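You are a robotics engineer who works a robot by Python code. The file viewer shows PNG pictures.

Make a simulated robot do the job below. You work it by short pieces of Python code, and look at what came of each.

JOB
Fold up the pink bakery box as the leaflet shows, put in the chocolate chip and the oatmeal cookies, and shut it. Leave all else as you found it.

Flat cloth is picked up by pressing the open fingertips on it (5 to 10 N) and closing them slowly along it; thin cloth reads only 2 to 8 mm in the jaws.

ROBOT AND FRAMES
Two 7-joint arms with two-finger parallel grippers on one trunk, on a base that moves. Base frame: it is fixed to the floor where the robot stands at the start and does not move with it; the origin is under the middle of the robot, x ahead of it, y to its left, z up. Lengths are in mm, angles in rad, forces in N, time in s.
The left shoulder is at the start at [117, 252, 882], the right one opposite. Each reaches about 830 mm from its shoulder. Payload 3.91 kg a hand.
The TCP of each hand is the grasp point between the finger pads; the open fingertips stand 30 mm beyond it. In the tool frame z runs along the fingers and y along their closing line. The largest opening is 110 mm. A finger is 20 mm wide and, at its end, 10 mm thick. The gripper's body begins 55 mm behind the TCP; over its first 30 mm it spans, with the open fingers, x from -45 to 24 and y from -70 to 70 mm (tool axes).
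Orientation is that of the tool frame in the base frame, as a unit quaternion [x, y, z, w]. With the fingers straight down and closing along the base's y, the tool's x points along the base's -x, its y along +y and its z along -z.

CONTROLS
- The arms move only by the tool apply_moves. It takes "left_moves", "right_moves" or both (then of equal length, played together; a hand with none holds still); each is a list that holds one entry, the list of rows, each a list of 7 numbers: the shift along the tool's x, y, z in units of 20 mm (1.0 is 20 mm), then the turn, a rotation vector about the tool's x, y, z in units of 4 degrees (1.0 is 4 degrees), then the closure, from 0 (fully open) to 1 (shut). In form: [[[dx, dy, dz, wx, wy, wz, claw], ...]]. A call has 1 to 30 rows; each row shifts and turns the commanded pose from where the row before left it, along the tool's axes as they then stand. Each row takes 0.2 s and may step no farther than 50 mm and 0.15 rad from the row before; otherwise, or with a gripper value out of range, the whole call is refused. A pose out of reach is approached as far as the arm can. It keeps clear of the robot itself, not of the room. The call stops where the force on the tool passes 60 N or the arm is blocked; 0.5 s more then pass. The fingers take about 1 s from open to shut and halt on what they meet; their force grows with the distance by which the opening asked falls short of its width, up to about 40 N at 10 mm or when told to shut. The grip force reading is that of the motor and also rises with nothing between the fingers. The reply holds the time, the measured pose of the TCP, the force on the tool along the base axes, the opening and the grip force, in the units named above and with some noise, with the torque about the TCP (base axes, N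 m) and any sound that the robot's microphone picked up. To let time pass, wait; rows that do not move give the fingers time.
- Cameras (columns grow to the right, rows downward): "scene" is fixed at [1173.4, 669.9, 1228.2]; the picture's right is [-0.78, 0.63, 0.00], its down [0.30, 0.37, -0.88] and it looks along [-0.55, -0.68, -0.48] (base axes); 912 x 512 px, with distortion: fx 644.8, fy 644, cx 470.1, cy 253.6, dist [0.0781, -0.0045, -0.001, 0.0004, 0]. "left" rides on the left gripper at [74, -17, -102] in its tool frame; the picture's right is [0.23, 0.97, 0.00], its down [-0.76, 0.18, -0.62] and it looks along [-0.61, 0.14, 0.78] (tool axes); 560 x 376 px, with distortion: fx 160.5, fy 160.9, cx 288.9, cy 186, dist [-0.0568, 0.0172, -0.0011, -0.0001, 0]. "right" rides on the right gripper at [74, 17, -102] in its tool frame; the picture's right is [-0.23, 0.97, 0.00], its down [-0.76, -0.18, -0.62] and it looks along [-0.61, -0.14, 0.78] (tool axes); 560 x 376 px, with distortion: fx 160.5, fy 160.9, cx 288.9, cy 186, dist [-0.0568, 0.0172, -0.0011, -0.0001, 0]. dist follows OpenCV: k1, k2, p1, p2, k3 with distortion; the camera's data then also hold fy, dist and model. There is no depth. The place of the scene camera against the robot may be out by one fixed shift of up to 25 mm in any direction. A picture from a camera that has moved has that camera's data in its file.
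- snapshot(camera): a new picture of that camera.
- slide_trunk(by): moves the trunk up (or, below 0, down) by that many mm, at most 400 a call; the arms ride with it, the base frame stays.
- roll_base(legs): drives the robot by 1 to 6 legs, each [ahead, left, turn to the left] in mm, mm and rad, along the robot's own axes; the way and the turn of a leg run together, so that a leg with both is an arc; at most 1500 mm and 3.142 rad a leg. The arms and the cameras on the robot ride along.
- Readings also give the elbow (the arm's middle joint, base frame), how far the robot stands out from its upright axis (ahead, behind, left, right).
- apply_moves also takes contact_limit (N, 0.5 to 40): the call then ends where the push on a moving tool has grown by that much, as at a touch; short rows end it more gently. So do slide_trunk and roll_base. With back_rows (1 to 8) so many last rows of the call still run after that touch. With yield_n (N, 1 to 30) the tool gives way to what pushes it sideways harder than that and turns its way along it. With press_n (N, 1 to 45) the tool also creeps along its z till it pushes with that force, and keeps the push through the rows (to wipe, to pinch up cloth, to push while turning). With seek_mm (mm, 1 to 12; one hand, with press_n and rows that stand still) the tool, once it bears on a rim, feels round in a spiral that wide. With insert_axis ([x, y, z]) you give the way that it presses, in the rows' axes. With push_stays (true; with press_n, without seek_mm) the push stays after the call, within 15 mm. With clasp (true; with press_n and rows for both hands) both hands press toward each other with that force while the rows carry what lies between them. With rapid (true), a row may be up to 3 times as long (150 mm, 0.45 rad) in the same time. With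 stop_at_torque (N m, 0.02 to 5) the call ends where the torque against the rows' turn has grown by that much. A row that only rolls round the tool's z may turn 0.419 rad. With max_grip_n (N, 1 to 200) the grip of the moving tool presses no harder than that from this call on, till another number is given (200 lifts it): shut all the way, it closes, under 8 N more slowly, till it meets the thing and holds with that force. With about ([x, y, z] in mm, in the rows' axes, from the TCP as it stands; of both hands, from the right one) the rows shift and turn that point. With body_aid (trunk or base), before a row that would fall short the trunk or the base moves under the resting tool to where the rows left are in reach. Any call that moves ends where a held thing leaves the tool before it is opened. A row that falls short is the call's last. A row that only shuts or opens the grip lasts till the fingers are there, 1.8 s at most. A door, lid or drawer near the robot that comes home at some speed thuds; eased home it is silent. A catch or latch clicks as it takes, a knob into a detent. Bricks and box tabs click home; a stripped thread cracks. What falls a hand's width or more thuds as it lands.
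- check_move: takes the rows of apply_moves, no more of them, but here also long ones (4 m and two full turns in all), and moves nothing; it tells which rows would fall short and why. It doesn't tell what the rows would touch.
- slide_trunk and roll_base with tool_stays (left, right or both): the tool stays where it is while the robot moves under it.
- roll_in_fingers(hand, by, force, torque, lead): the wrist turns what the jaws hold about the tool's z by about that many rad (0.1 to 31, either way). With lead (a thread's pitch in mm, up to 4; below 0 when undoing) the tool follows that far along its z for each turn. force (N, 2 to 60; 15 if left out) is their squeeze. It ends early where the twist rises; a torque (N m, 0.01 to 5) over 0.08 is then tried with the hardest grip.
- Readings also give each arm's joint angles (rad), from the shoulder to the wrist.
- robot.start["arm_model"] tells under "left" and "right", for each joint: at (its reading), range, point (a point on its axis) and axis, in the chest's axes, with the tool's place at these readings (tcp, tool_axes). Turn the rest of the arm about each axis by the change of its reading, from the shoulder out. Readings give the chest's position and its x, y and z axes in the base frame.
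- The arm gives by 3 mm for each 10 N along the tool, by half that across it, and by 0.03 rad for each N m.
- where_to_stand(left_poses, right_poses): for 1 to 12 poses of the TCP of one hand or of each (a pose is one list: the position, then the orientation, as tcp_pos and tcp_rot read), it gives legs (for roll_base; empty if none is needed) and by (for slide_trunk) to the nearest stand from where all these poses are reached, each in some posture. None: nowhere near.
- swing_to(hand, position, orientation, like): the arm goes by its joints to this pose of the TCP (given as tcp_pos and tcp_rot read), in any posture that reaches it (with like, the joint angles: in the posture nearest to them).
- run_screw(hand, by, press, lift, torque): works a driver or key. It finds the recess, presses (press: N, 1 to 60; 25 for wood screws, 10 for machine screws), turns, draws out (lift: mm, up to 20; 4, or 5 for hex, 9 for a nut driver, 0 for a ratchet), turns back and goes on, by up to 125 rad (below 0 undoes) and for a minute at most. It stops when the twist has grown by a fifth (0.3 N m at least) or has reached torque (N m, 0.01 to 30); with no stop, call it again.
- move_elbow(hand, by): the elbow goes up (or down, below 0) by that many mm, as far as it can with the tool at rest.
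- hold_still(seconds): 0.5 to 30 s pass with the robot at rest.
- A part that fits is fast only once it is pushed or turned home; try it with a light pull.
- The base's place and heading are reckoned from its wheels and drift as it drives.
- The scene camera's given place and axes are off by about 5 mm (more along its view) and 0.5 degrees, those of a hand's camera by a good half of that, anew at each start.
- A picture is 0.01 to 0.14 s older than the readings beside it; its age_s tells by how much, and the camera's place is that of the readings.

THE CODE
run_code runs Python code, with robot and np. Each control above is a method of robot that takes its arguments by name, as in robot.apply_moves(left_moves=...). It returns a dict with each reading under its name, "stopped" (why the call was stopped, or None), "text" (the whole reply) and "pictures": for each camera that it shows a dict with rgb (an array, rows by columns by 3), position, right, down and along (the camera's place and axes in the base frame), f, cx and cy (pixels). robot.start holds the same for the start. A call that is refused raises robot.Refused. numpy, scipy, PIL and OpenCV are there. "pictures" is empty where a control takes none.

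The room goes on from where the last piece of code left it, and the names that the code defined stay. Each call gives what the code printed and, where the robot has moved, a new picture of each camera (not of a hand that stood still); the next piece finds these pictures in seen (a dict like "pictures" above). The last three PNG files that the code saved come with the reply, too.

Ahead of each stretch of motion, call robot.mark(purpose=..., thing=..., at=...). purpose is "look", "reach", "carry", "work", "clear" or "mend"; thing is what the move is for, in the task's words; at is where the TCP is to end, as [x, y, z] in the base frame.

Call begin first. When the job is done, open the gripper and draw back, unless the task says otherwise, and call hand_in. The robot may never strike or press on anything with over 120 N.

Request:
begin()

```text
The code runs in /workdir/runs/start0.
clock: 0.0
left_tcp_pos: [485.2, 360.4, 928.0]
left_tcp_rot: [-0.001, 1.0, -0.001, 0.0]
left_force: [0.1, -0.6, 0.7]
left_ft_torque: [0.03, 0.04, 0.0]
left_gripper_width: 109.7
left_grasp_force: 0.1
left_joint angles: [2.857, 1.087, -1.545, 1.778, 1.953, -2.011, 0.78]
left_elbow: [273.3, 533.1, 974.5]
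right_tcp_pos: [427.4, -61.3, 1021.3]
right_tcp_rot: [-0.001, 1.0, 0.0, 0.0]
right_force: [0.0, 0.6, 0.1]
right_ft_torque: [0.02, 0.01, 0.04]
right_gripper_width: 109.8
right_grasp_force: 0.1
right_joint angles: [2.875, 0.321, -1.236, 1.593, -0.958, 2.011, -1.635]
right_elbow: [386.6, -327.1, 1062.3]
trunk travel left (down, up): [-147.0, 368.0]
robot x, y, heading: [-1.0, 0.7, 0.0]
stands out: [538.0, 323.0, 601.0, 402.0]
chest position: [101.3, 0.9, 895.6]
chest axes: [[0.741, 0.0, -0.6715], [0.0, 1.0, 0.0], [0.6715, 0.0, 0.741]]
at 0 s; pictures: scene, right, left
```

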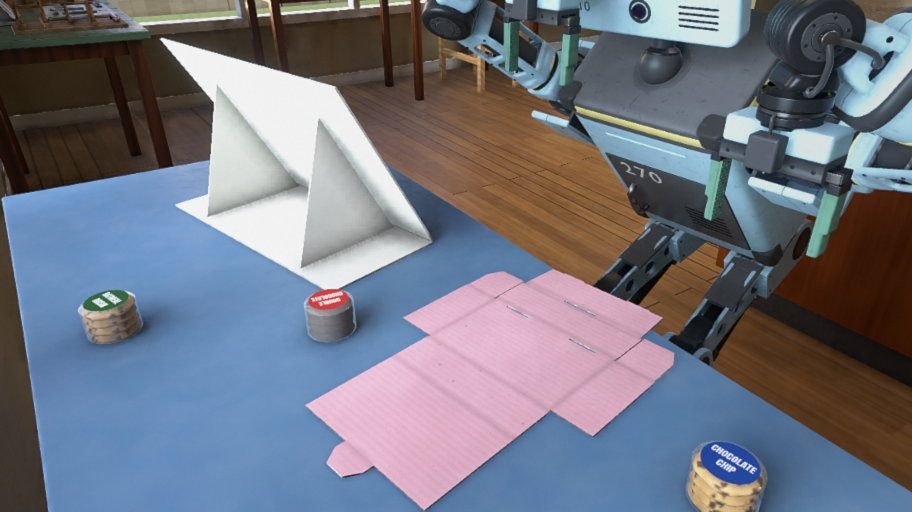

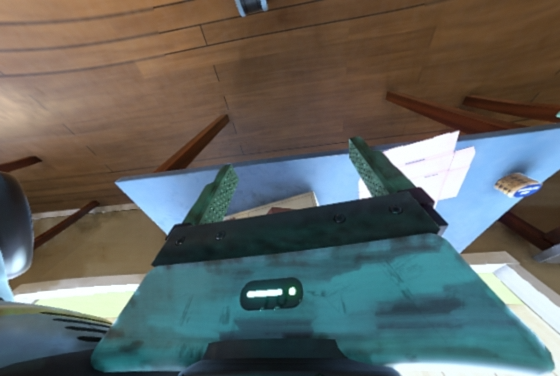

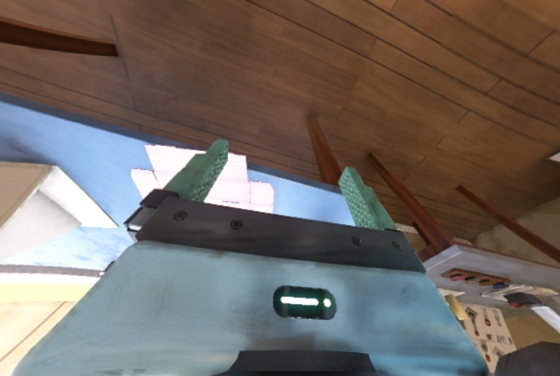

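```python
import numpy as np, cv2, os
from PIL import Image
s=robot.start
print(s.keys())
for k,v in s.items():
    if k not in('pictures','text'): print(k,v)
for c,p in s['pictures'].items():
    print(c,{k:v for k,v in p.items() if k!='rgb'})
p=s['pictures']['scene']
Image.fromarray(p['rgb']).crop((280,240,720,512)).resize((1760,1088),Image.LANCZOS).save('a.png')
print(os.getcwd())
```

```text
dict_keys(['stopped', 'text', 'clock', 'left_tcp_pos', 'left_tcp_rot', 'left_force', 'left_ft_torque', 'left_gripper_width', 'left_grasp_force', 'left_joint angles', 'left_elbow', 'right_tcp_pos', 'right_tcp_rot', 'right_force', 'right_ft_torque', 'right_gripper_width', 'right_grasp_force', 'right_joint angles', 'right_elbow', 'trunk travel left (down, up)', 'robot x, y, heading', 'stands out', 'chest position', 'chest axes', 'pictures', 'arm_model'])
stopped None
clock 0.0
left_tcp_pos [485.2, 360.4, 928.0]
left_tcp_rot [-0.001, 1.0, -0.001, 0.0]
left_force [0.1, -0.6, 0.7]
left_ft_torque [0.03, 0.04, 0.0]
left_gripper_width 109.7
left_grasp_force 0.1
left_joint angles [2.857, 1.087, -1.545, 1.778, 1.953, -2.011, 0.78]
left_elbow [273.3, 533.1, 974.5]
right_tcp_pos [427.4, -61.3, 1021.3]
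right_tcp_rot [-0.001, 1.0, 0.0, 0.0]
right_force [0.0, 0.6, 0.1]
right_ft_torque [0.02, 0.01, 0.04]
right_gripper_width 109.8
right_grasp_force 0.1
right_joint angles [2.875, 0.321, -1.236, 1.593, -0.958, 2.011, -1.635]
right_elbow [386.6, -327.1, 1062.3]
trunk travel left (down, up) [-147.0, 368.0]
robot x, y, heading [-1.0, 0.7, 0.0]
stands out [538.0, 323.0, 601.0, 402.0]
chest position [101.3, 0.9, 895.6]
chest axes [[0.741, 0.0, -0.6715], [0.0, 1.0, 0.0], [0.6715, 0.0, 0.741]]
arm_model {'left': {'at': [2.85763, 1.08786, -1.54462, 1.77779, 1.95302, -2.0101, 0.77964], 'range': [[-1.15192, 2.96706], [-0.40143, 2.56563], [-2.56563, 2.56563], [0.03491, 2.51327], [-2.86234, 2.86234], [-2.00713, 2.00713], [-3.00197, 3.00197]], 'point': [[20.0, 182.0, 0.0], [20.0, 252.0, 0.0], [33.0, 340.4, 44.5], [70.0, 532.8, 174.1], [94.0, 493.4, 265.9], [134.0, 360.5, 422.0], [170.9, 360.5, 381.2]], 'axis': [[0.0, -1.0, 0.0], [-0.96, 0.0, 0.2801], [-0.1301, -0.8856, -0.4458], [0.9661, -0.0121, -0.2578], [-0.1914, 0.6364, -0.7473], [-0.5209, -0.7111, -0.4721], [-0.6715, -0.0001, 0.741]], 'slides': [False, False, False, False, False, False, False], 'tcp': [261.6, 360.5, 281.2], 'tool_axes': [[-0.741, 0.0001, -0.6715], [0.0, 1.0, 0.0001], [0.6715, 0.0001, -0.741]]}, 'right': {'at': [2.87526, 0.32149, -1.23622, 1.59331, -0.95836, 2.0101, -1.63555], 'range': [[-1.15192, 2.96706], [-0.40143, 2.56563], [-2.56563, 2.56563], [0.03491, 2.51327], [-2.86234, 2.86234], [-2.00713, 2.00713], [-3.00197, 3.00197]], 'point': [[20.0, -182.0, 0.0], [20.0, -252.0, 0.0], [44.9, -283.6, 91.4], [96.0, -330.3, 315.8], [79.3, -250.4, 378.3], [28.4, -61.8, 452.2], [65.3, -61.7, 411.5]], 'axis': [[0.0, -1.0, 0.0], [0.9647, 0.0, -0.2632], [0.2497, -0.316, 0.9153], [-0.9385, -0.3116, 0.1485], [-0.2438, 0.903, 0.3538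], [-0.7395, 0.0629, -0.6702], [0.6716, 0.0007, -0.7409]], 'slides': [False, False, False, False, False, False, False], 'tcp': [156.0, -61.6, 311.5], 'tool_axes': [[-0.7409, -0.0018, -0.6716], [-0.0018, 1.0, -0.0007], [0.6716, 0.0007, -0.7409]]}}
scene {'position': array([1173.4,  669.9, 1228.2]), 'right': array([-0.7752,  0.6318,  0.    ]), 'down': array([ 0.3034,  0.3723, -0.8771]), 'along': array([-0.5541, -0.6799, -0.4803]), 'f': 644.8, 'cx': 470.1, 'cy': 253.6, 'fy': 644.0, 'dist': array([ 0.0781, -0.0045, -0.001 ,  0.0004,  0.    ]), 'model': 'radial', 'age_s': 0.102}
right {'position': array([ 353.4,  -44.9, 1126.8]), 'right': array([ 2.258e-01,  9.742e-01, -1.000e-04]), 'down': array([ 0.7617, -0.1765,  0.6235]), 'along': array([ 0.6074, -0.1409, -0.7819]), 'f': 160.5, 'cx': 288.9, 'cy': 186.0, 'fy': 160.9, 'dist': array([-0.0568,  0.0172, -0.0011, -0.0001,  0.    ]), 'model': 'radial', 'age_s': 0.107}
left {'position': array([ 411.6,  343.2, 1029. ]), 'right': array([-0.2276,  0.9738, -0.0012]), 'down': array([0.7621, 0.1789, 0.6223]), 'along': array([ 0.6062,  0.1406, -0.7828]), 'f': 160.5, 'cx': 288.9, 'cy': 186.0, 'fy': 160.9, 'dist': array([-0.0568,  0.0172, -0.0011, -0.0001,  0.    ]), 'model': 'radial', 'age_s': 0.1}
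/workdir/runs/start0
at 0 s; pictures: a.png
```

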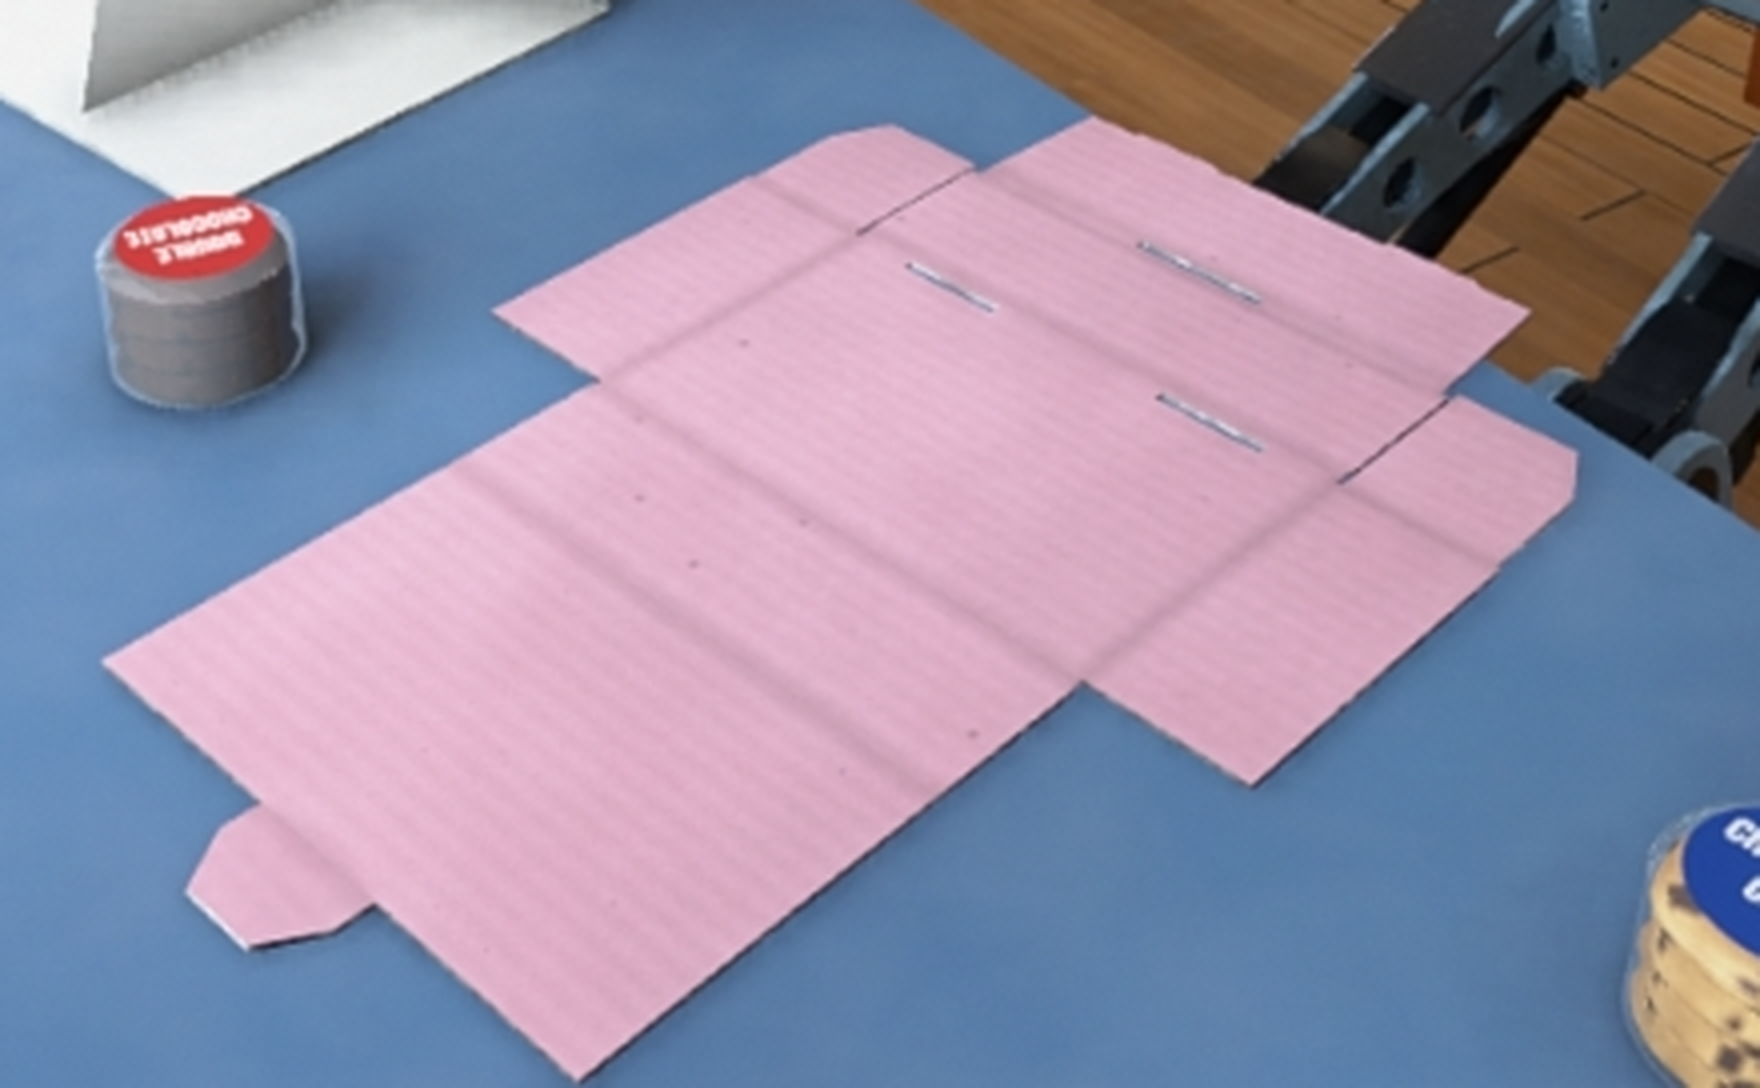

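```python
from scipy.spatial.transform import Rotation as Rot
def K(p): return np.array([[p['f'],0,p['cx']],[0,p.get('fy',p['f']),p['cy']],[0,0,1.]])
def Rc(p): return np.array([p['right'],p['down'],p['along']],float)
def ray(p,uv):
    n=cv2.undistortPointsIter(np.array([[uv]],float),K(p),np.array(p['dist'],float),None,None,(cv2.TERM_CRITERIA_COUNT|cv2.TERM_CRITERIA_EPS,100,1e-9))[0,0]
    d=Rc(p).T@np.array([n[0],n[1],1.]); return np.array(p['position'],float),d/np.linalg.norm(d)
def onz(p,uv,z):
    o,d=ray(p,uv); return o+d*(z-o[2])/d[2]
def proj(p,X):
    X=np.atleast_2d(np.array(X,float)); c=(X-p['position'])@Rc(p).T
    uv,_=cv2.projectPoints(c,np.zeros(3),np.zeros(3),K(p),np.array(p['dist'],float)); return uv[:,0]
def tri(obs):
    A=np.zeros((3,3));b=np.zeros(3);rs=[]
    for p,uv in obs:
        o,d=ray(p,uv);M=np.eye(3)-np.outer(d,d);A+=M;b+=M@o;rs.append((o,M))
    X=np.linalg.solve(A,b);return X,[float(np.linalg.norm(M@(X-o))) for o,M in rs]
def zoom(p,box,k,name,pts=None,grid=None,rot=False):
    im=Image.fromarray(p['rgb']).crop(box).resize(((box[2]-box[0])*k,(box[3]-box[1])*k),Image.BICUBIC)
    a=np.array(im)
    if grid:
        for x in range((box[0]//grid+1)*grid,box[2],grid):
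            X=int((x-box[0]+.5)*k);cv2.line(a,(X,0),(X,12),(255,255,0),1);cv2.putText(a,str(x),(X-12,26),0,.45,(255,255,0),1)
        for y in range((box[1]//grid+1)*grid,box[3],grid):
            Y=int((y-box[1]+.5)*k);cv2.line(a,(0,Y),(12,Y),(255,255,0),1);cv2.putText(a,str(y),(14,Y+4),0,.45,(255,255,0),1)
    if pts is not None:
        for u in pts:
            if np.all(np.abs(u)<5000): cv2.circle(a,(int((u[0]-box[0]+.5)*k),int((u[1]-box[1]+.5)*k)),4,(255,0,0),1)
    if rot: a=a[::-1,::-1]
    Image.fromarray(a).save(name)
P0=s['pictures']
zoom(P0['right'],(340,110,560,240),7,'a.png',grid=10)
zoom(P0['left'],(110,125,290,235),8,'b.png',grid=10)
zoom(P0['scene'],(60,270,160,360),10,'c.png',grid=10)
```

```text
at 0 s; pictures: a.png, b.png, c.png
```

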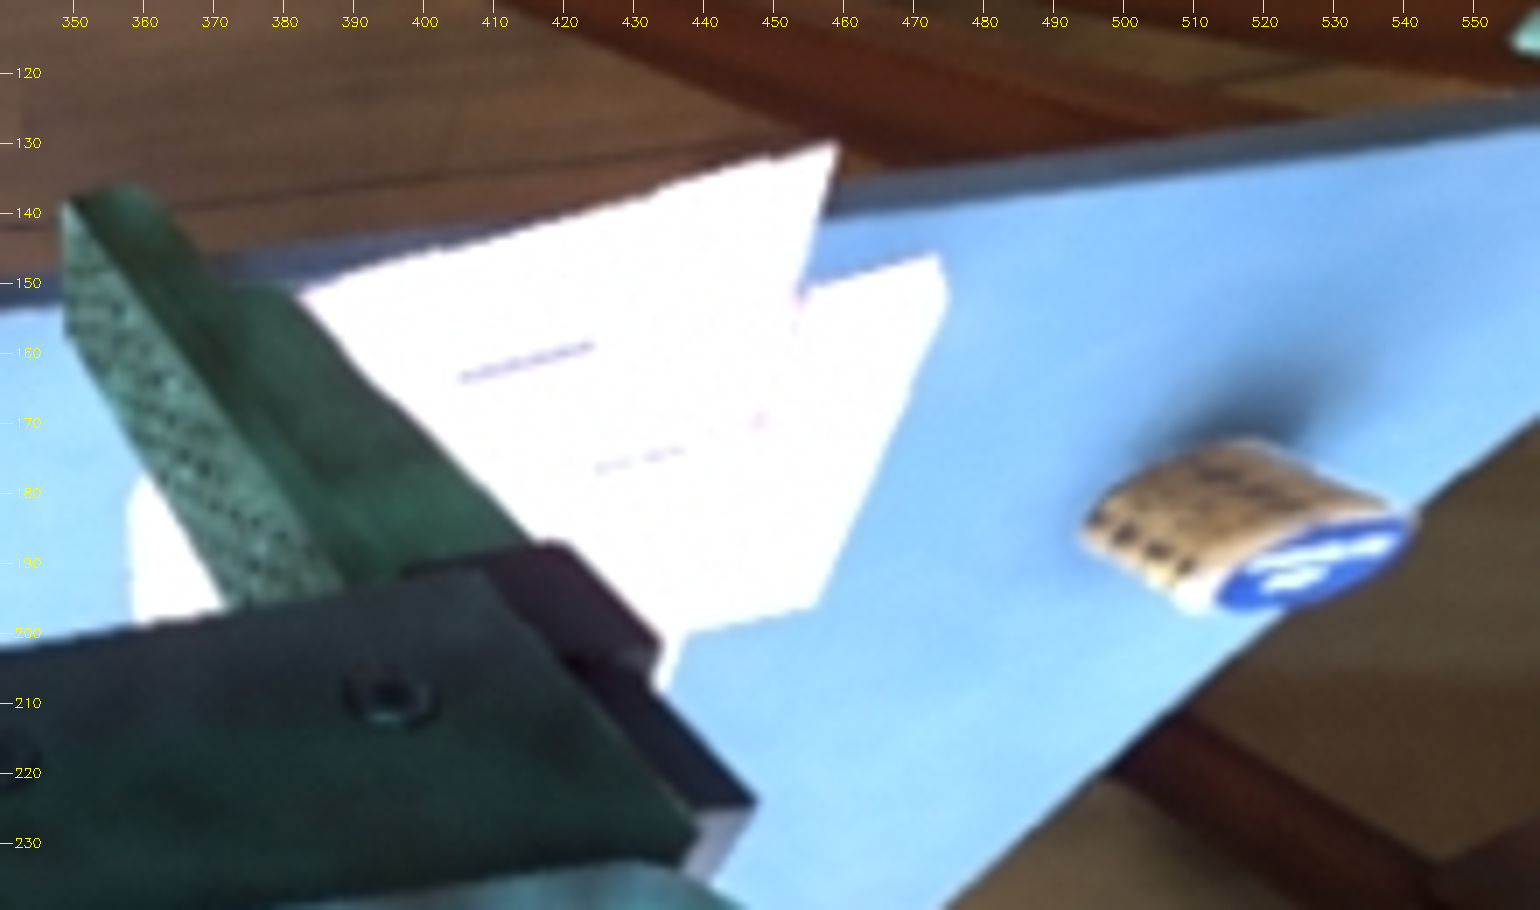

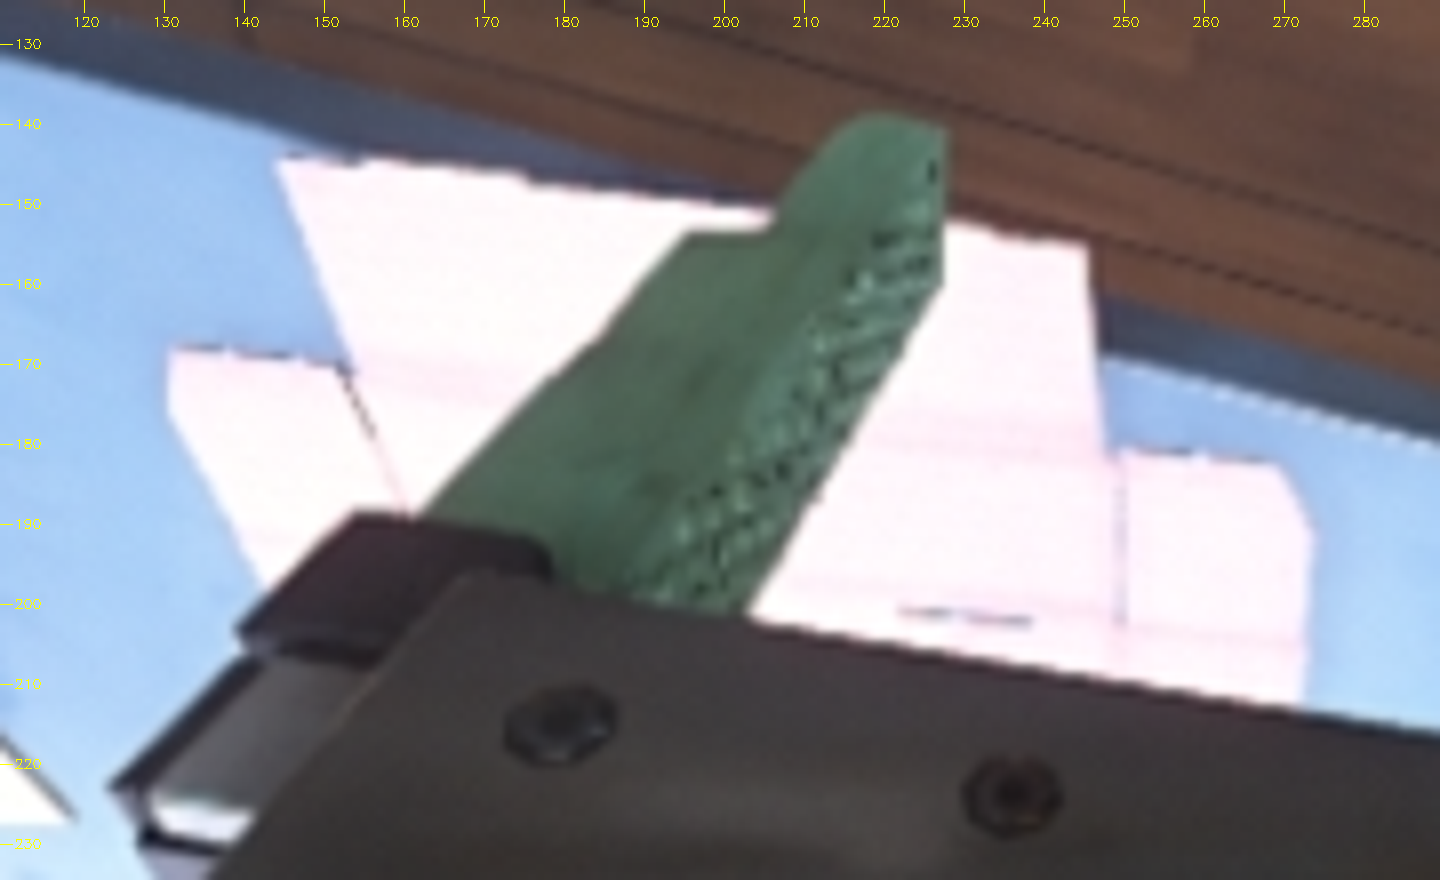

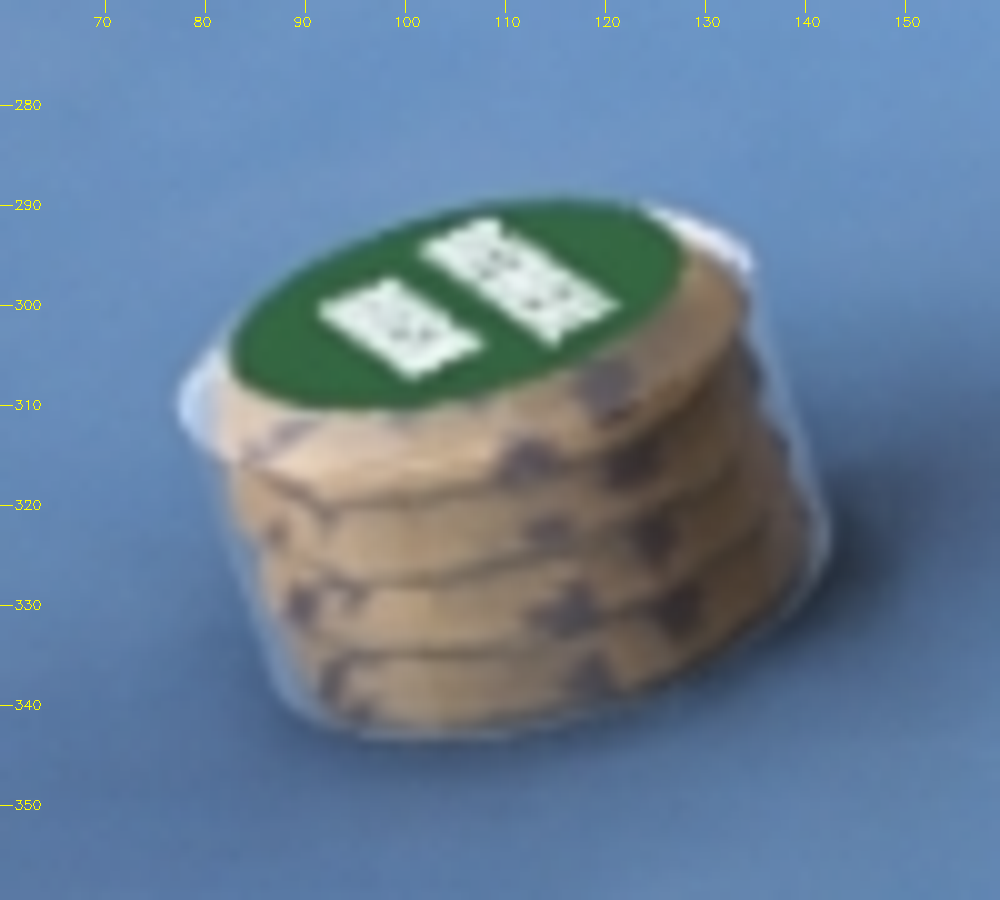

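```python
np.set_printoptions(precision=1,suppress=True,linewidth=150)
S,Rr,Ll=P0['scene'],P0['right'],P0['left']
def sc(x,y): return (280+(x+.5)/4-.5,240+(y+.5)/4-.5)
obs={'innerL':[(S,sc(1530,313)),(Rr,(459.3,130)),(Ll,(245.5,155))],
'innerR':[(S,sc(1093,117)),(Ll,(143.8,144.3))],
'earL':[(S,sc(1577,452)),(Rr,(473.7,145.8)),(Ll,(269.3,182.7))],
'earR':[(S,sc(893,124)),(Ll,(130.7,168))],
'sideLback':[(S,sc(1252,785)),(Rr,(456,196.3))],
'slotLout':[(S,sc(1262,448)),(Rr,(437,173.8)),(Ll,(238.5,202.3))]}
for k,o in obs.items():
    print(k,*tri(o))
    if len(o)==3: print('   hands',*tri(o[1:]))
```

```text
innerL [559.7 301.5 771.9] [5.009670966330423, 6.459661742612958, 3.4843942595486985]
   hands [553.3 299.8 781.8] [0.6623990421210945, 0.6623990421208605]
innerR [578.1 123.1 769. ] [3.9809339256642735, 3.9809339256643863]
earL [610.2 352.9 772.8] [4.15425793049319, 6.159241171262513, 3.92793598485581]
   hands [602.  348.7 783.4] [0.4705226485423903, 0.47052264854239445]
earR [636.9  82.  769.8] [4.3689350903146025, 4.3689350903146025]
sideLback [786.9 386.2 773.8] [2.529975301406835, 2.5299753014067727]
slotLout [680.1 294.5 772.5] [3.216353111175555, 4.266928147154358, 4.27430119790535]
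   hands [672.5 291.8 780.6] [0.20612698447119057, 0.20612698447107072]
at 0 s; pictures: none, as the robot has not moved
```

```python
from scipy.optimize import least_squares
def shifted(p,d,w=(0,0,0)):
    q=dict(p);q['position']=np.array(p['position'])+np.array(d);R=Rot.from_rotvec(w)
    for k in('right','down','along'): q[k]=R.apply(p[k])
    return q
def res(x):
    S2=shifted(S,x[:3]);r=[]
    for k,o in obs.items():
        X=onz(S2,o[0][1],x[3])
        for p,uv in o[1:]: r+=list(proj(p,X)[0]-uv)
    return np.r_[r,x[:3]/25]
f=least_squares(res,[0,0,0,780]);print(f.x,f.fun)
S2=shifted(S,f.x[:3]);Z=f.x[3]
pts={'innerL':(1530,313),'innerR':(1093,117),'earL_tip':(1577,452),'earL_ch':(1574,497),'earL_in':(1452,397),'baseFL':(1339,483),'sideLfront':(1499,569),'sideLback':(1252,785),'baseBL':(1083,681),'lidhingeL':(942,793),'lidL':(579,1081),'tabL':(374,904),'tabL2':(333,931),'tabL3':(250,947),'tabR3':(187,890),'tabR2':(219,828),'tabR':(262,804),'lidR':(103,661),'lidhingeR':(455,462),'baseBR':(600,381),'sideRback':(492,312),'sideRfront':(752,176),'earR_ch':(835,135),'earR_tip':(893,124),'earR_in':(974,166),'baseFR':(858,234),'slotR_o':(908,264),'slotR_i':(996,309),'slotL_i':(1158,396),'slotL_o':(1262,448),'topslotR':(1140,243),'topslotL':(1260,301)}
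B={k:onz(S2,sc(*v),Z) for k,v in pts.items()}
c=(B['baseFL']+B['baseFR']+B['baseBL']+B['baseBR'])/4
ex=(B['lidL']+B['lidR']-B['innerL']-B['innerR']);ex/=np.linalg.norm(ex);ey=np.cross([0,0,1],ex)
print(c,np.degrees(np.arctan2(ex[1],ex[0])))
for k,v in B.items(): print(k,v,np.array([(v-c)@ex,(v-c)@ey]))
for k,v in {'standFL':(431,241),'standBL':(328,292),'standBR':(176,205),'tableBR':(2,197),'tableB':(48,511),'tableF':(912,511),'tableF2':(720,371),'tableF3':(430,186)}.items(): print(k,onz(S2,v,Z))
for k,v in {'oat':(105.5,299.7),'dbl':(329,299),'chip':(731,462)}.items(): print(k,onz(S2,v,Z+45))
print(tri([(S2,(731,462)),(Rr,(527,190))]))
print(tri([(S2,(335,86)),(Ll,(0,232))]))
```

```text
[-11.5  -3.   10.6 781.4] [-0.7  0.9 -0.4  0.1 -0.2 -0.2 -0.3  0.1  0.8 -0.4 -0.2  0.1  0.4 -0.4  0.8 -0.2  0.4 -0.1 -0.5 -0.1  0.4]
[733.6 231.5 781.4] 5.981007653204598
innerL [554.7 299.1 781.4] [-170.9   85.9]
innerR [572.  128.3 781.4] [-171.5  -85.7]
earL_tip [602.9 350.1 781.4] [-117.7  131.6]
earL_ch [620.8 361.8 781.4] [-98.6 141.4]
earL_in [609.  311.5 781.4] [-115.6   92.5]
baseFL [666.8 317.1 781.4] [-57.5  92.2]
sideLfront [662.4 367.8 781.4] [-56.6 143. ]
sideLback [774.8 379.7 781.4] [ 56.4 143.1]
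baseBL [780.7 328.7 781.4] [57.  91.8]
lidhingeL [835.  334.7 781.4] [111.6  92.1]
lidL [951.2 346.9 781.4] [228.4  92.1]
tabL [959.3 277.6 781.4] [229.3  22.3]
tabL2 [970.6 278.4 781.4] [240.6  22. ]
tabL3 [987.2 270.5 781.4] [256.3  12.4]
tabR3 [990.2 246.5 781.4] [256.7 -11.8]
tabR2 [975.3 234.1 781.4] [240.6 -22.6]
tabR [963.7 233.8 781.4] [229.  -21.6]
lidR [970.2 163.8 781.4] [228.2 -92. ]
lidhingeR [855.4 151.8 781.4] [112.8 -91.9]
baseBR [800.2 146.3 781.4] [ 57.4 -91.6]
sideRback [804.8  95.5 781.4] [  56.7 -142.7]
sideRfront [690.7  83.4 781.4] [ -58.1 -142.8]
earR_ch [650.9  80.3 781.4] [ -98.  -141.7]
earR_tip [630.1  87.4 781.4] [-118.  -132.5]
earR_in [627.6 126.3 781.4] [-116.4  -93.6]
baseFR [686.7 133.7 781.4] [-56.8 -92.3]
slotR_o [686.  157.3 781.4] [-55.1 -68.8]
slotR_i [681.8 193.7 781.4] [-55.5 -32.2]
slotL_i [676.1 256.9 781.4] [-54.6  31.3]
slotL_o [671.4 292.9 781.4] [-55.5  67.6]
topslotR [619.1 195.6 781.4] [-117.6  -23.7]
topslotL [614.4 242.4 781.4] [-117.4   23.3]
standFL [655.3 -49.5 781.4]
standBL [847.6 -17.2 781.4]
standBR [ 910.3 -424.7  781.4]
tableBR [1120.3 -631.3  781.4]
tableB [1190.3  144.4  781.4]
tableF [631.8 598.5 781.4]
tableF2 [591.6 400.8 781.4]
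tableF3 [ 528.6 -225.9  781.4]
oat [1082.5  -96.2  826.4]
dbl [885.1  64.7 826.4]
chip [746.1 498.  826.4]
(array([742.6, 496.1, 822.5]), [0.5033558754238097, 0.5033558754235534])
(array([746.9, -96.2, 943.6]), [78.64462450554707, 78.64462450554704])
at 0 s; pictures: none, as the robot has not moved
```

```python
FL=onz(S2,(431,241),Z);BL=onz(S2,(328,292),Z);BR=onz(S2,(176,205),Z)
a=(BR-BL);W=np.linalg.norm(a);a/=W;print(W,a)
def onplane(p,uv,P,n):
    o,d=ray(p,uv);return o+d*((P-o)@n)/(d@n)
TL=onplane(S2,(335,86),FL,a);TR=onplane(S2,(161,39),BR,a);print(TL,TR,np.linalg.norm(TL-FL))
LC=(FL+TR)/2;n=np.cross(a,TL-FL);n/=np.linalg.norm(n);print(LC,n*100)
zoom(P0['right'],(200,170,340,240),10,'a.png',grid=10)
zoom(P0['left'],(0,140,140,280),7,'b.png',grid=10)
```

```text
412.2120580476706 [ 0.2 -1.   0. ]
[ 801.4  -27.  1044.4] [ 871.5 -430.6 1043.1] 301.6581291387368
[ 763.4 -240.1  912.3] [-86.2 -13.3  49. ]
at 0 s; pictures: a.png, b.png
```

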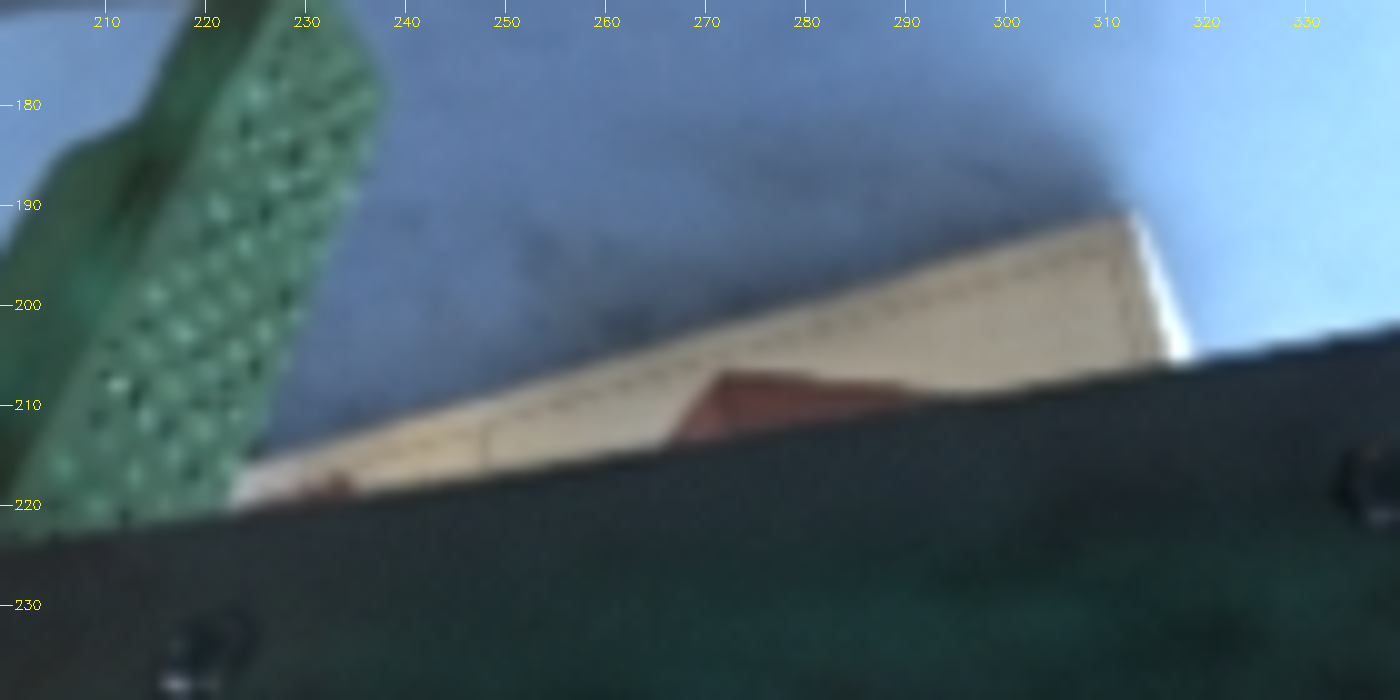

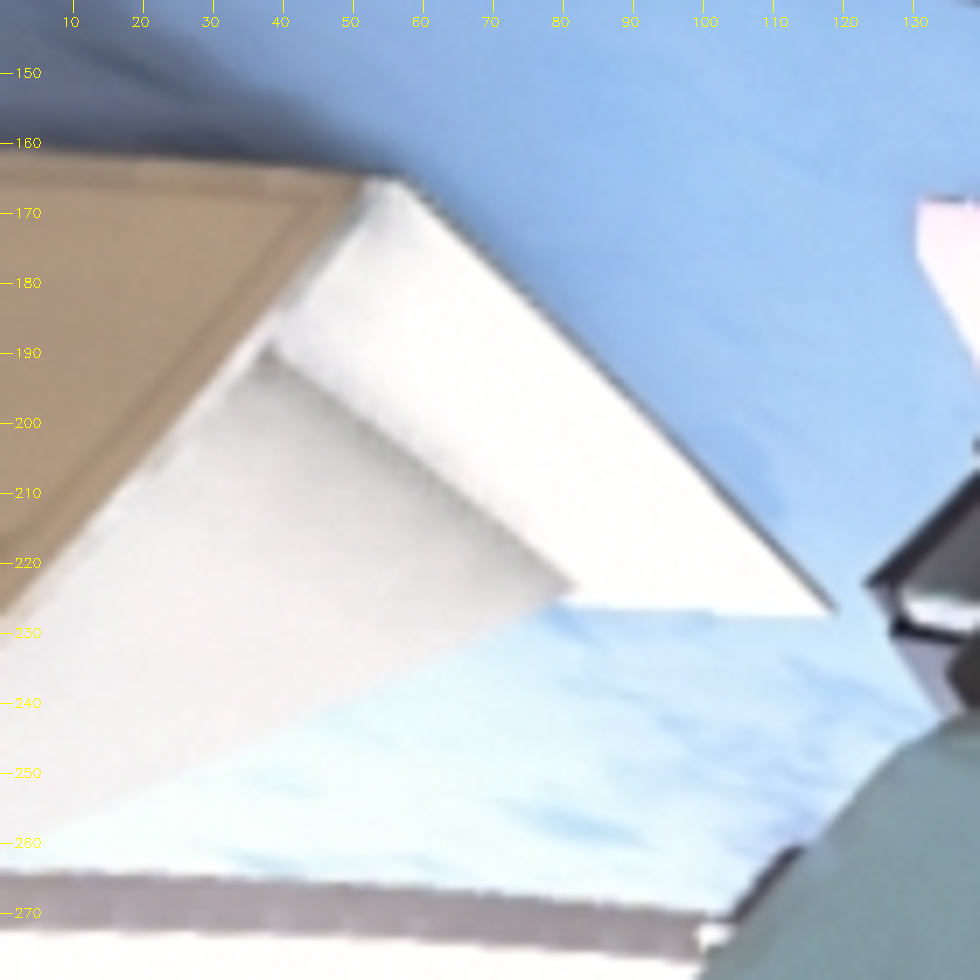

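```python
from scipy.spatial.transform import Slerp
last=dict(s)
def upd(r):
    for k,v in r.items():
        if k!='pictures': last[k]=v
    return r
def pose(h): return np.array(last[h+'_tcp_pos'],float),Rot.from_quat(last[h+'_tcp_rot'])
def frame(z,y):
    z=np.array(z,float);z/=np.linalg.norm(z);y=np.array(y,float);y=y-z*(y@z);y/=np.linalg.norm(y)
    return Rot.from_matrix(np.c_[np.cross(y,z),y,z])
def claw(w): return float(np.clip(1-w/110.,0,1))
def torows(p0,R0,poses):
    rows=[]
    for p,R,w in poses:
        d=R0.inv().apply(np.array(p)-p0)/20;rv=(R0.inv()*R).as_rotvec()/np.radians(4)
        rows.append([*map(float,d),*map(float,rv),claw(w)]);p0,R0=np.array(p,float),R
    return rows
def seg(a,b,n=None,step=35,ang=.12,ease=False):
    (p0,R0,w0),(p1,R1,w1)=a,b
    p0=np.array(p0,float);p1=np.array(p1,float);rv=(R0.inv()*R1).as_rotvec()
    if n is None: n=max(1,int(np.ceil(max(np.linalg.norm(p1-p0)/step,np.linalg.norm(rv)/ang))))
    out=[]
    for i in range(1,n+1):
        t=i/n
        if ease: t=t-0.2*np.sin(2*np.pi*t)/(2*np.pi)
        out.append((p0+(p1-p0)*t,R0*Rot.from_rotvec(rv*t),w0+(w1-w0)*t))
    return out
CAMT={}
for h in('left','right'):
    sg=-1 if h=='left' else 1
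    r_=np.array([-sg*.2265,.974,0]);a_=np.array([-.607,-sg*.141,.782]);a_/=np.linalg.norm(a_);r_-=a_*(r_@a_);r_/=np.linalg.norm(r_)
    CAMT[h]=(np.array([74,17.*sg,-102]),r_,np.cross(a_,r_),a_)
def camat(h,p,R):
    q=dict(P0[h]);o,r_,d_,a_=CAMT[h]
    q['position']=p+R.apply(o);q['right']=R.apply(r_);q['down']=R.apply(d_);q['along']=R.apply(a_);return q
FR=FL+a*W
yaw=np.radians(17);el=np.radians(54)
Rl=frame([np.cos(el)*np.cos(yaw),np.cos(el)*np.sin(yaw),-np.sin(el)],[-np.sin(yaw),np.cos(yaw),0])
for pl in([640,-270,1040],[635,-270,1060],[620,-270,1060]):
    print(pl,proj(camat('right',np.array(pl,float),Rl),[TL,TR,FR,FL]).ravel())
pl=np.array([635,-270,1060.])
rows=torows(*pose('right'),seg((*pose('right'),110),(pl,Rl,110),ease=True))
print(len(rows),robot.check_move(right_moves=[rows])['text'])
```

```text
[640, -270, 1040] [399.8 197.7 199.8 225.7 147.3  54.6 402.6  17.7]
[635, -270, 1060] [394.9 188.8 200.9 216.3 151.1  49.3 396.1  13.9]
[620, -270, 1060] [389.9 190.7 203.7 217.  157.3  58.9 389.5  25.5]
9 every row is in reach
at 0 s; pictures: scene
```

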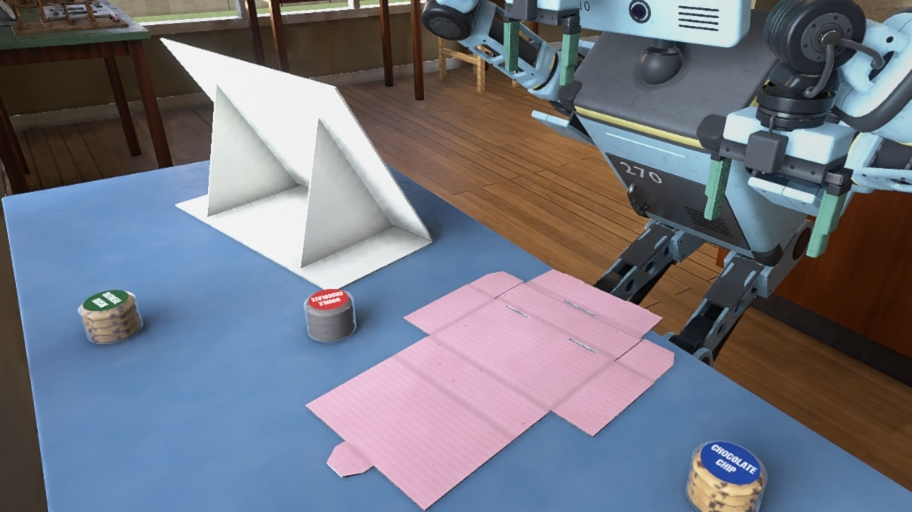

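```python
el=np.radians(52.5)
Rl=frame([np.cos(el)*np.cos(yaw),np.cos(el)*np.sin(yaw),-np.sin(el)],[-np.sin(yaw),np.cos(yaw),0])
pl=np.array([635,-265,1068.])
robot.mark(purpose='look',thing='leaflet',at=pl.tolist())
r=upd(robot.apply_moves(right_moves=[torows(*pose('right'),seg((*pose('right'),110),(pl,Rl,110),ease=True))]))
print(r['text'])
def avg(cam,n=6):
    ps=[robot.snapshot(camera=cam)['pictures'][cam] for i in range(n)]
    q=dict(ps[-1]);q['rgb']=np.mean([p['rgb'].astype(float) for p in ps],0).round().astype(np.uint8)
    for k in('position','right','down','along'): q[k]=np.mean([p[k] for p in ps],0)
    return q
def rectify(p,O,U,V,w,h,name=None):
    u,v=np.meshgrid((np.arange(w)+.5)/w,(np.arange(h)+.5)/h)
    X=O+u.reshape(-1,1)*U+v.reshape(-1,1)*V
    c=(X-p['position'])@Rc(p).T;x=c[:,0]/c[:,2];y=c[:,1]/c[:,2];r2=x*x+y*y;k1,k2,p1,p2,k3=p['dist']
    g=1+k1*r2+k2*r2*r2
    xd=x*g+2*p1*x*y+p2*(r2+2*x*x);yd=y*g+p1*(r2+2*y*y)+2*p2*x*y
    mx=(p['f']*xd+p['cx']);my=(p['fy']*yd+p['cy']);mx[c[:,2]<=0]=-10
    im=cv2.remap(p['rgb'],np.clip(mx,-10,3000).reshape(h,w).astype(np.float32),np.clip(my,-10,3000).reshape(h,w).astype(np.float32),cv2.INTER_CUBIC)
    if name: Image.fromarray(im).save(name)
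    return im
PL=avg('right')
up=TL-FL
rectify(PL,TL-a*20+up*.05,a*(W+40),-up*1.1,1356,996,'a.png');
```

```text
clock: 2.3
left_tcp_pos: [485.2, 360.5, 928.0]
left_tcp_rot: [-0.001, 1.0, -0.001, 0.0]
left_force: [0.4, 0.0, 0.4]
left_ft_torque: [-0.02, 0.02, -0.02]
left_gripper_width: 109.7
left_grasp_force: 0.0
left_joint angles: [2.857, 1.089, -1.545, 1.778, 1.953, -2.009, 0.78]
left_elbow: [272.9, 533.4, 975.8]
right_tcp_pos: [634.0, -266.5, 1069.6]
right_tcp_rot: [-0.14, 0.937, 0.048, 0.317]
right_force: [0.0, 0.4, -0.4]
right_ft_torque: [-0.01, -0.01, -0.04]
right_gripper_width: 109.8
right_grasp_force: 0.1
right_joint angles: [2.777, 0.719, -1.201, 1.377, -1.595, 1.698, -2.737]
right_elbow: [351.3, -449.5, 1012.5]
right joints allow a turn about the tool's z of: [5.76, -0.175]
trunk travel left (down, up): [-147.0, 368.0]
robot x, y, heading: [-1.0, 0.7, 0.0]
stands out: [678.0, 323.0, 601.0, 527.0]
chest position: [101.2, 1.0, 895.8]
chest axes: [[0.7412, 0.0, -0.6713], [0.0, 1.0, -0.0001], [0.6713, 0.0001, 0.7412]]
at 2 s; pictures: scene, right, a.png
```

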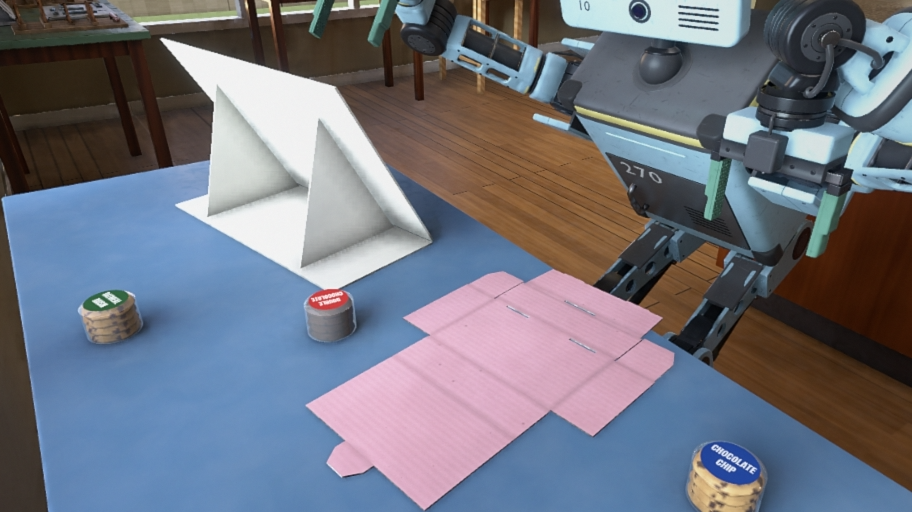

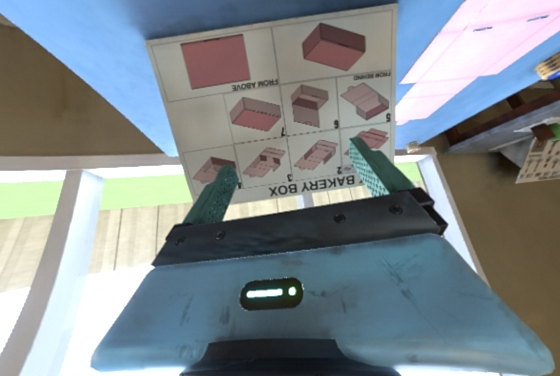

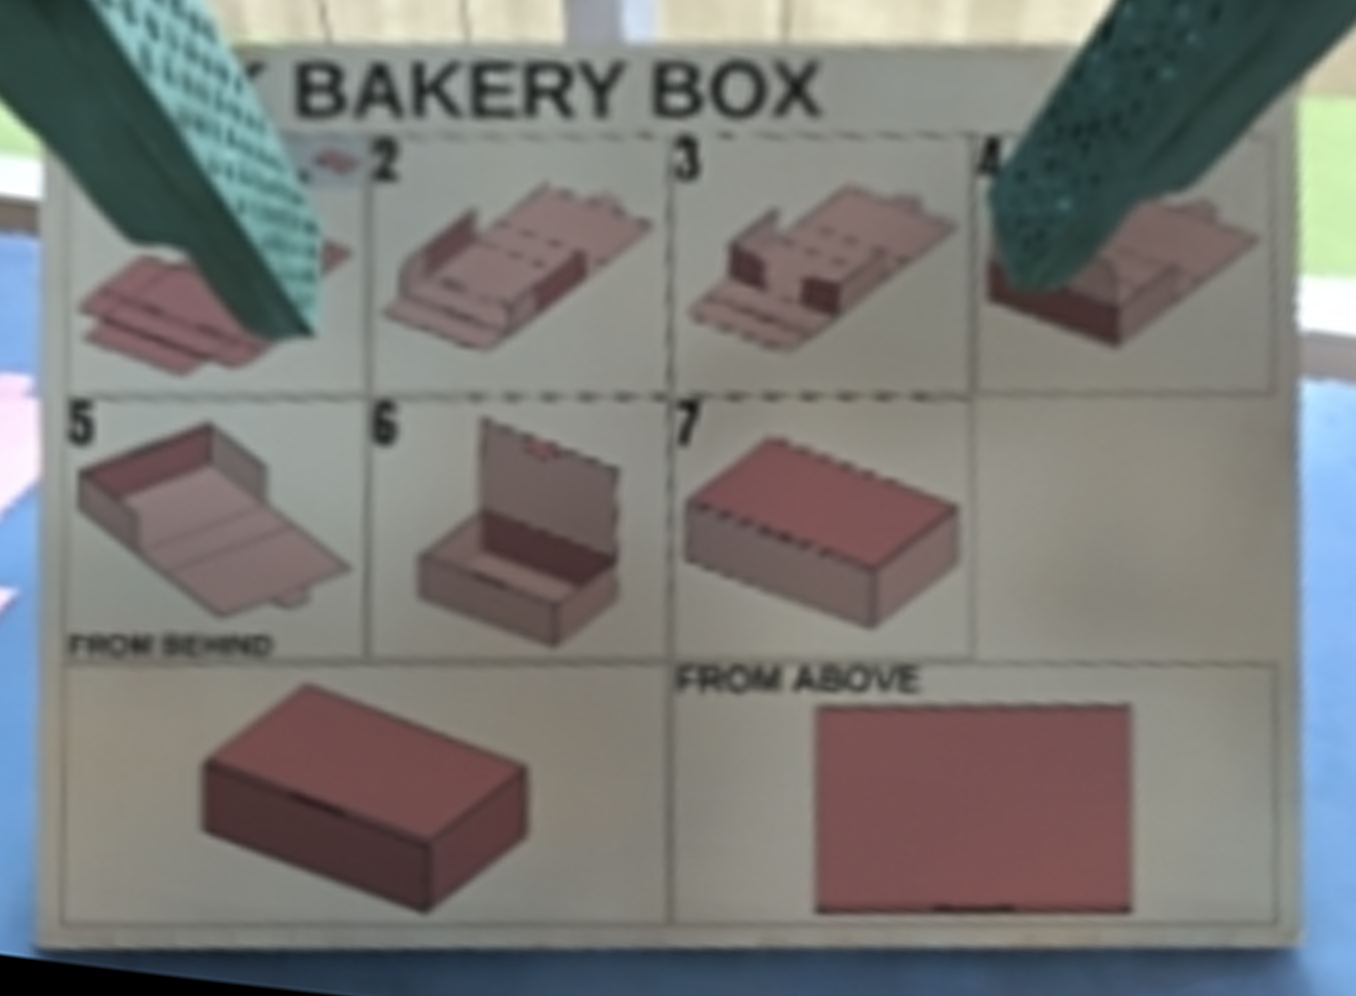

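```python
PL=avg('right',16)
im=rectify(PL,TL-up*.08,a*(W/2),-up*.62,1440,1300)
Image.fromarray(np.clip((im.astype(float)-30)*1.9,0,255).astype(np.uint8)).save('a.png')
im=rectify(PL,TL-up*.08+a*W/2,a*(W/2),-up*.62,1440,1300)
Image.fromarray(np.clip((im.astype(float)-30)*1.9,0,255).astype(np.uint8)).save('b.png')
SA=avg('scene',12)
SH=f.x[:3].copy()
SA2=shifted(SA,SH)
rectify(SA2,c+ex*280+ey*170,-ey*340,-ex*480,1020,1440,'c.png');
```

```text
at 2 s; pictures: a.png, b.png, c.png
```

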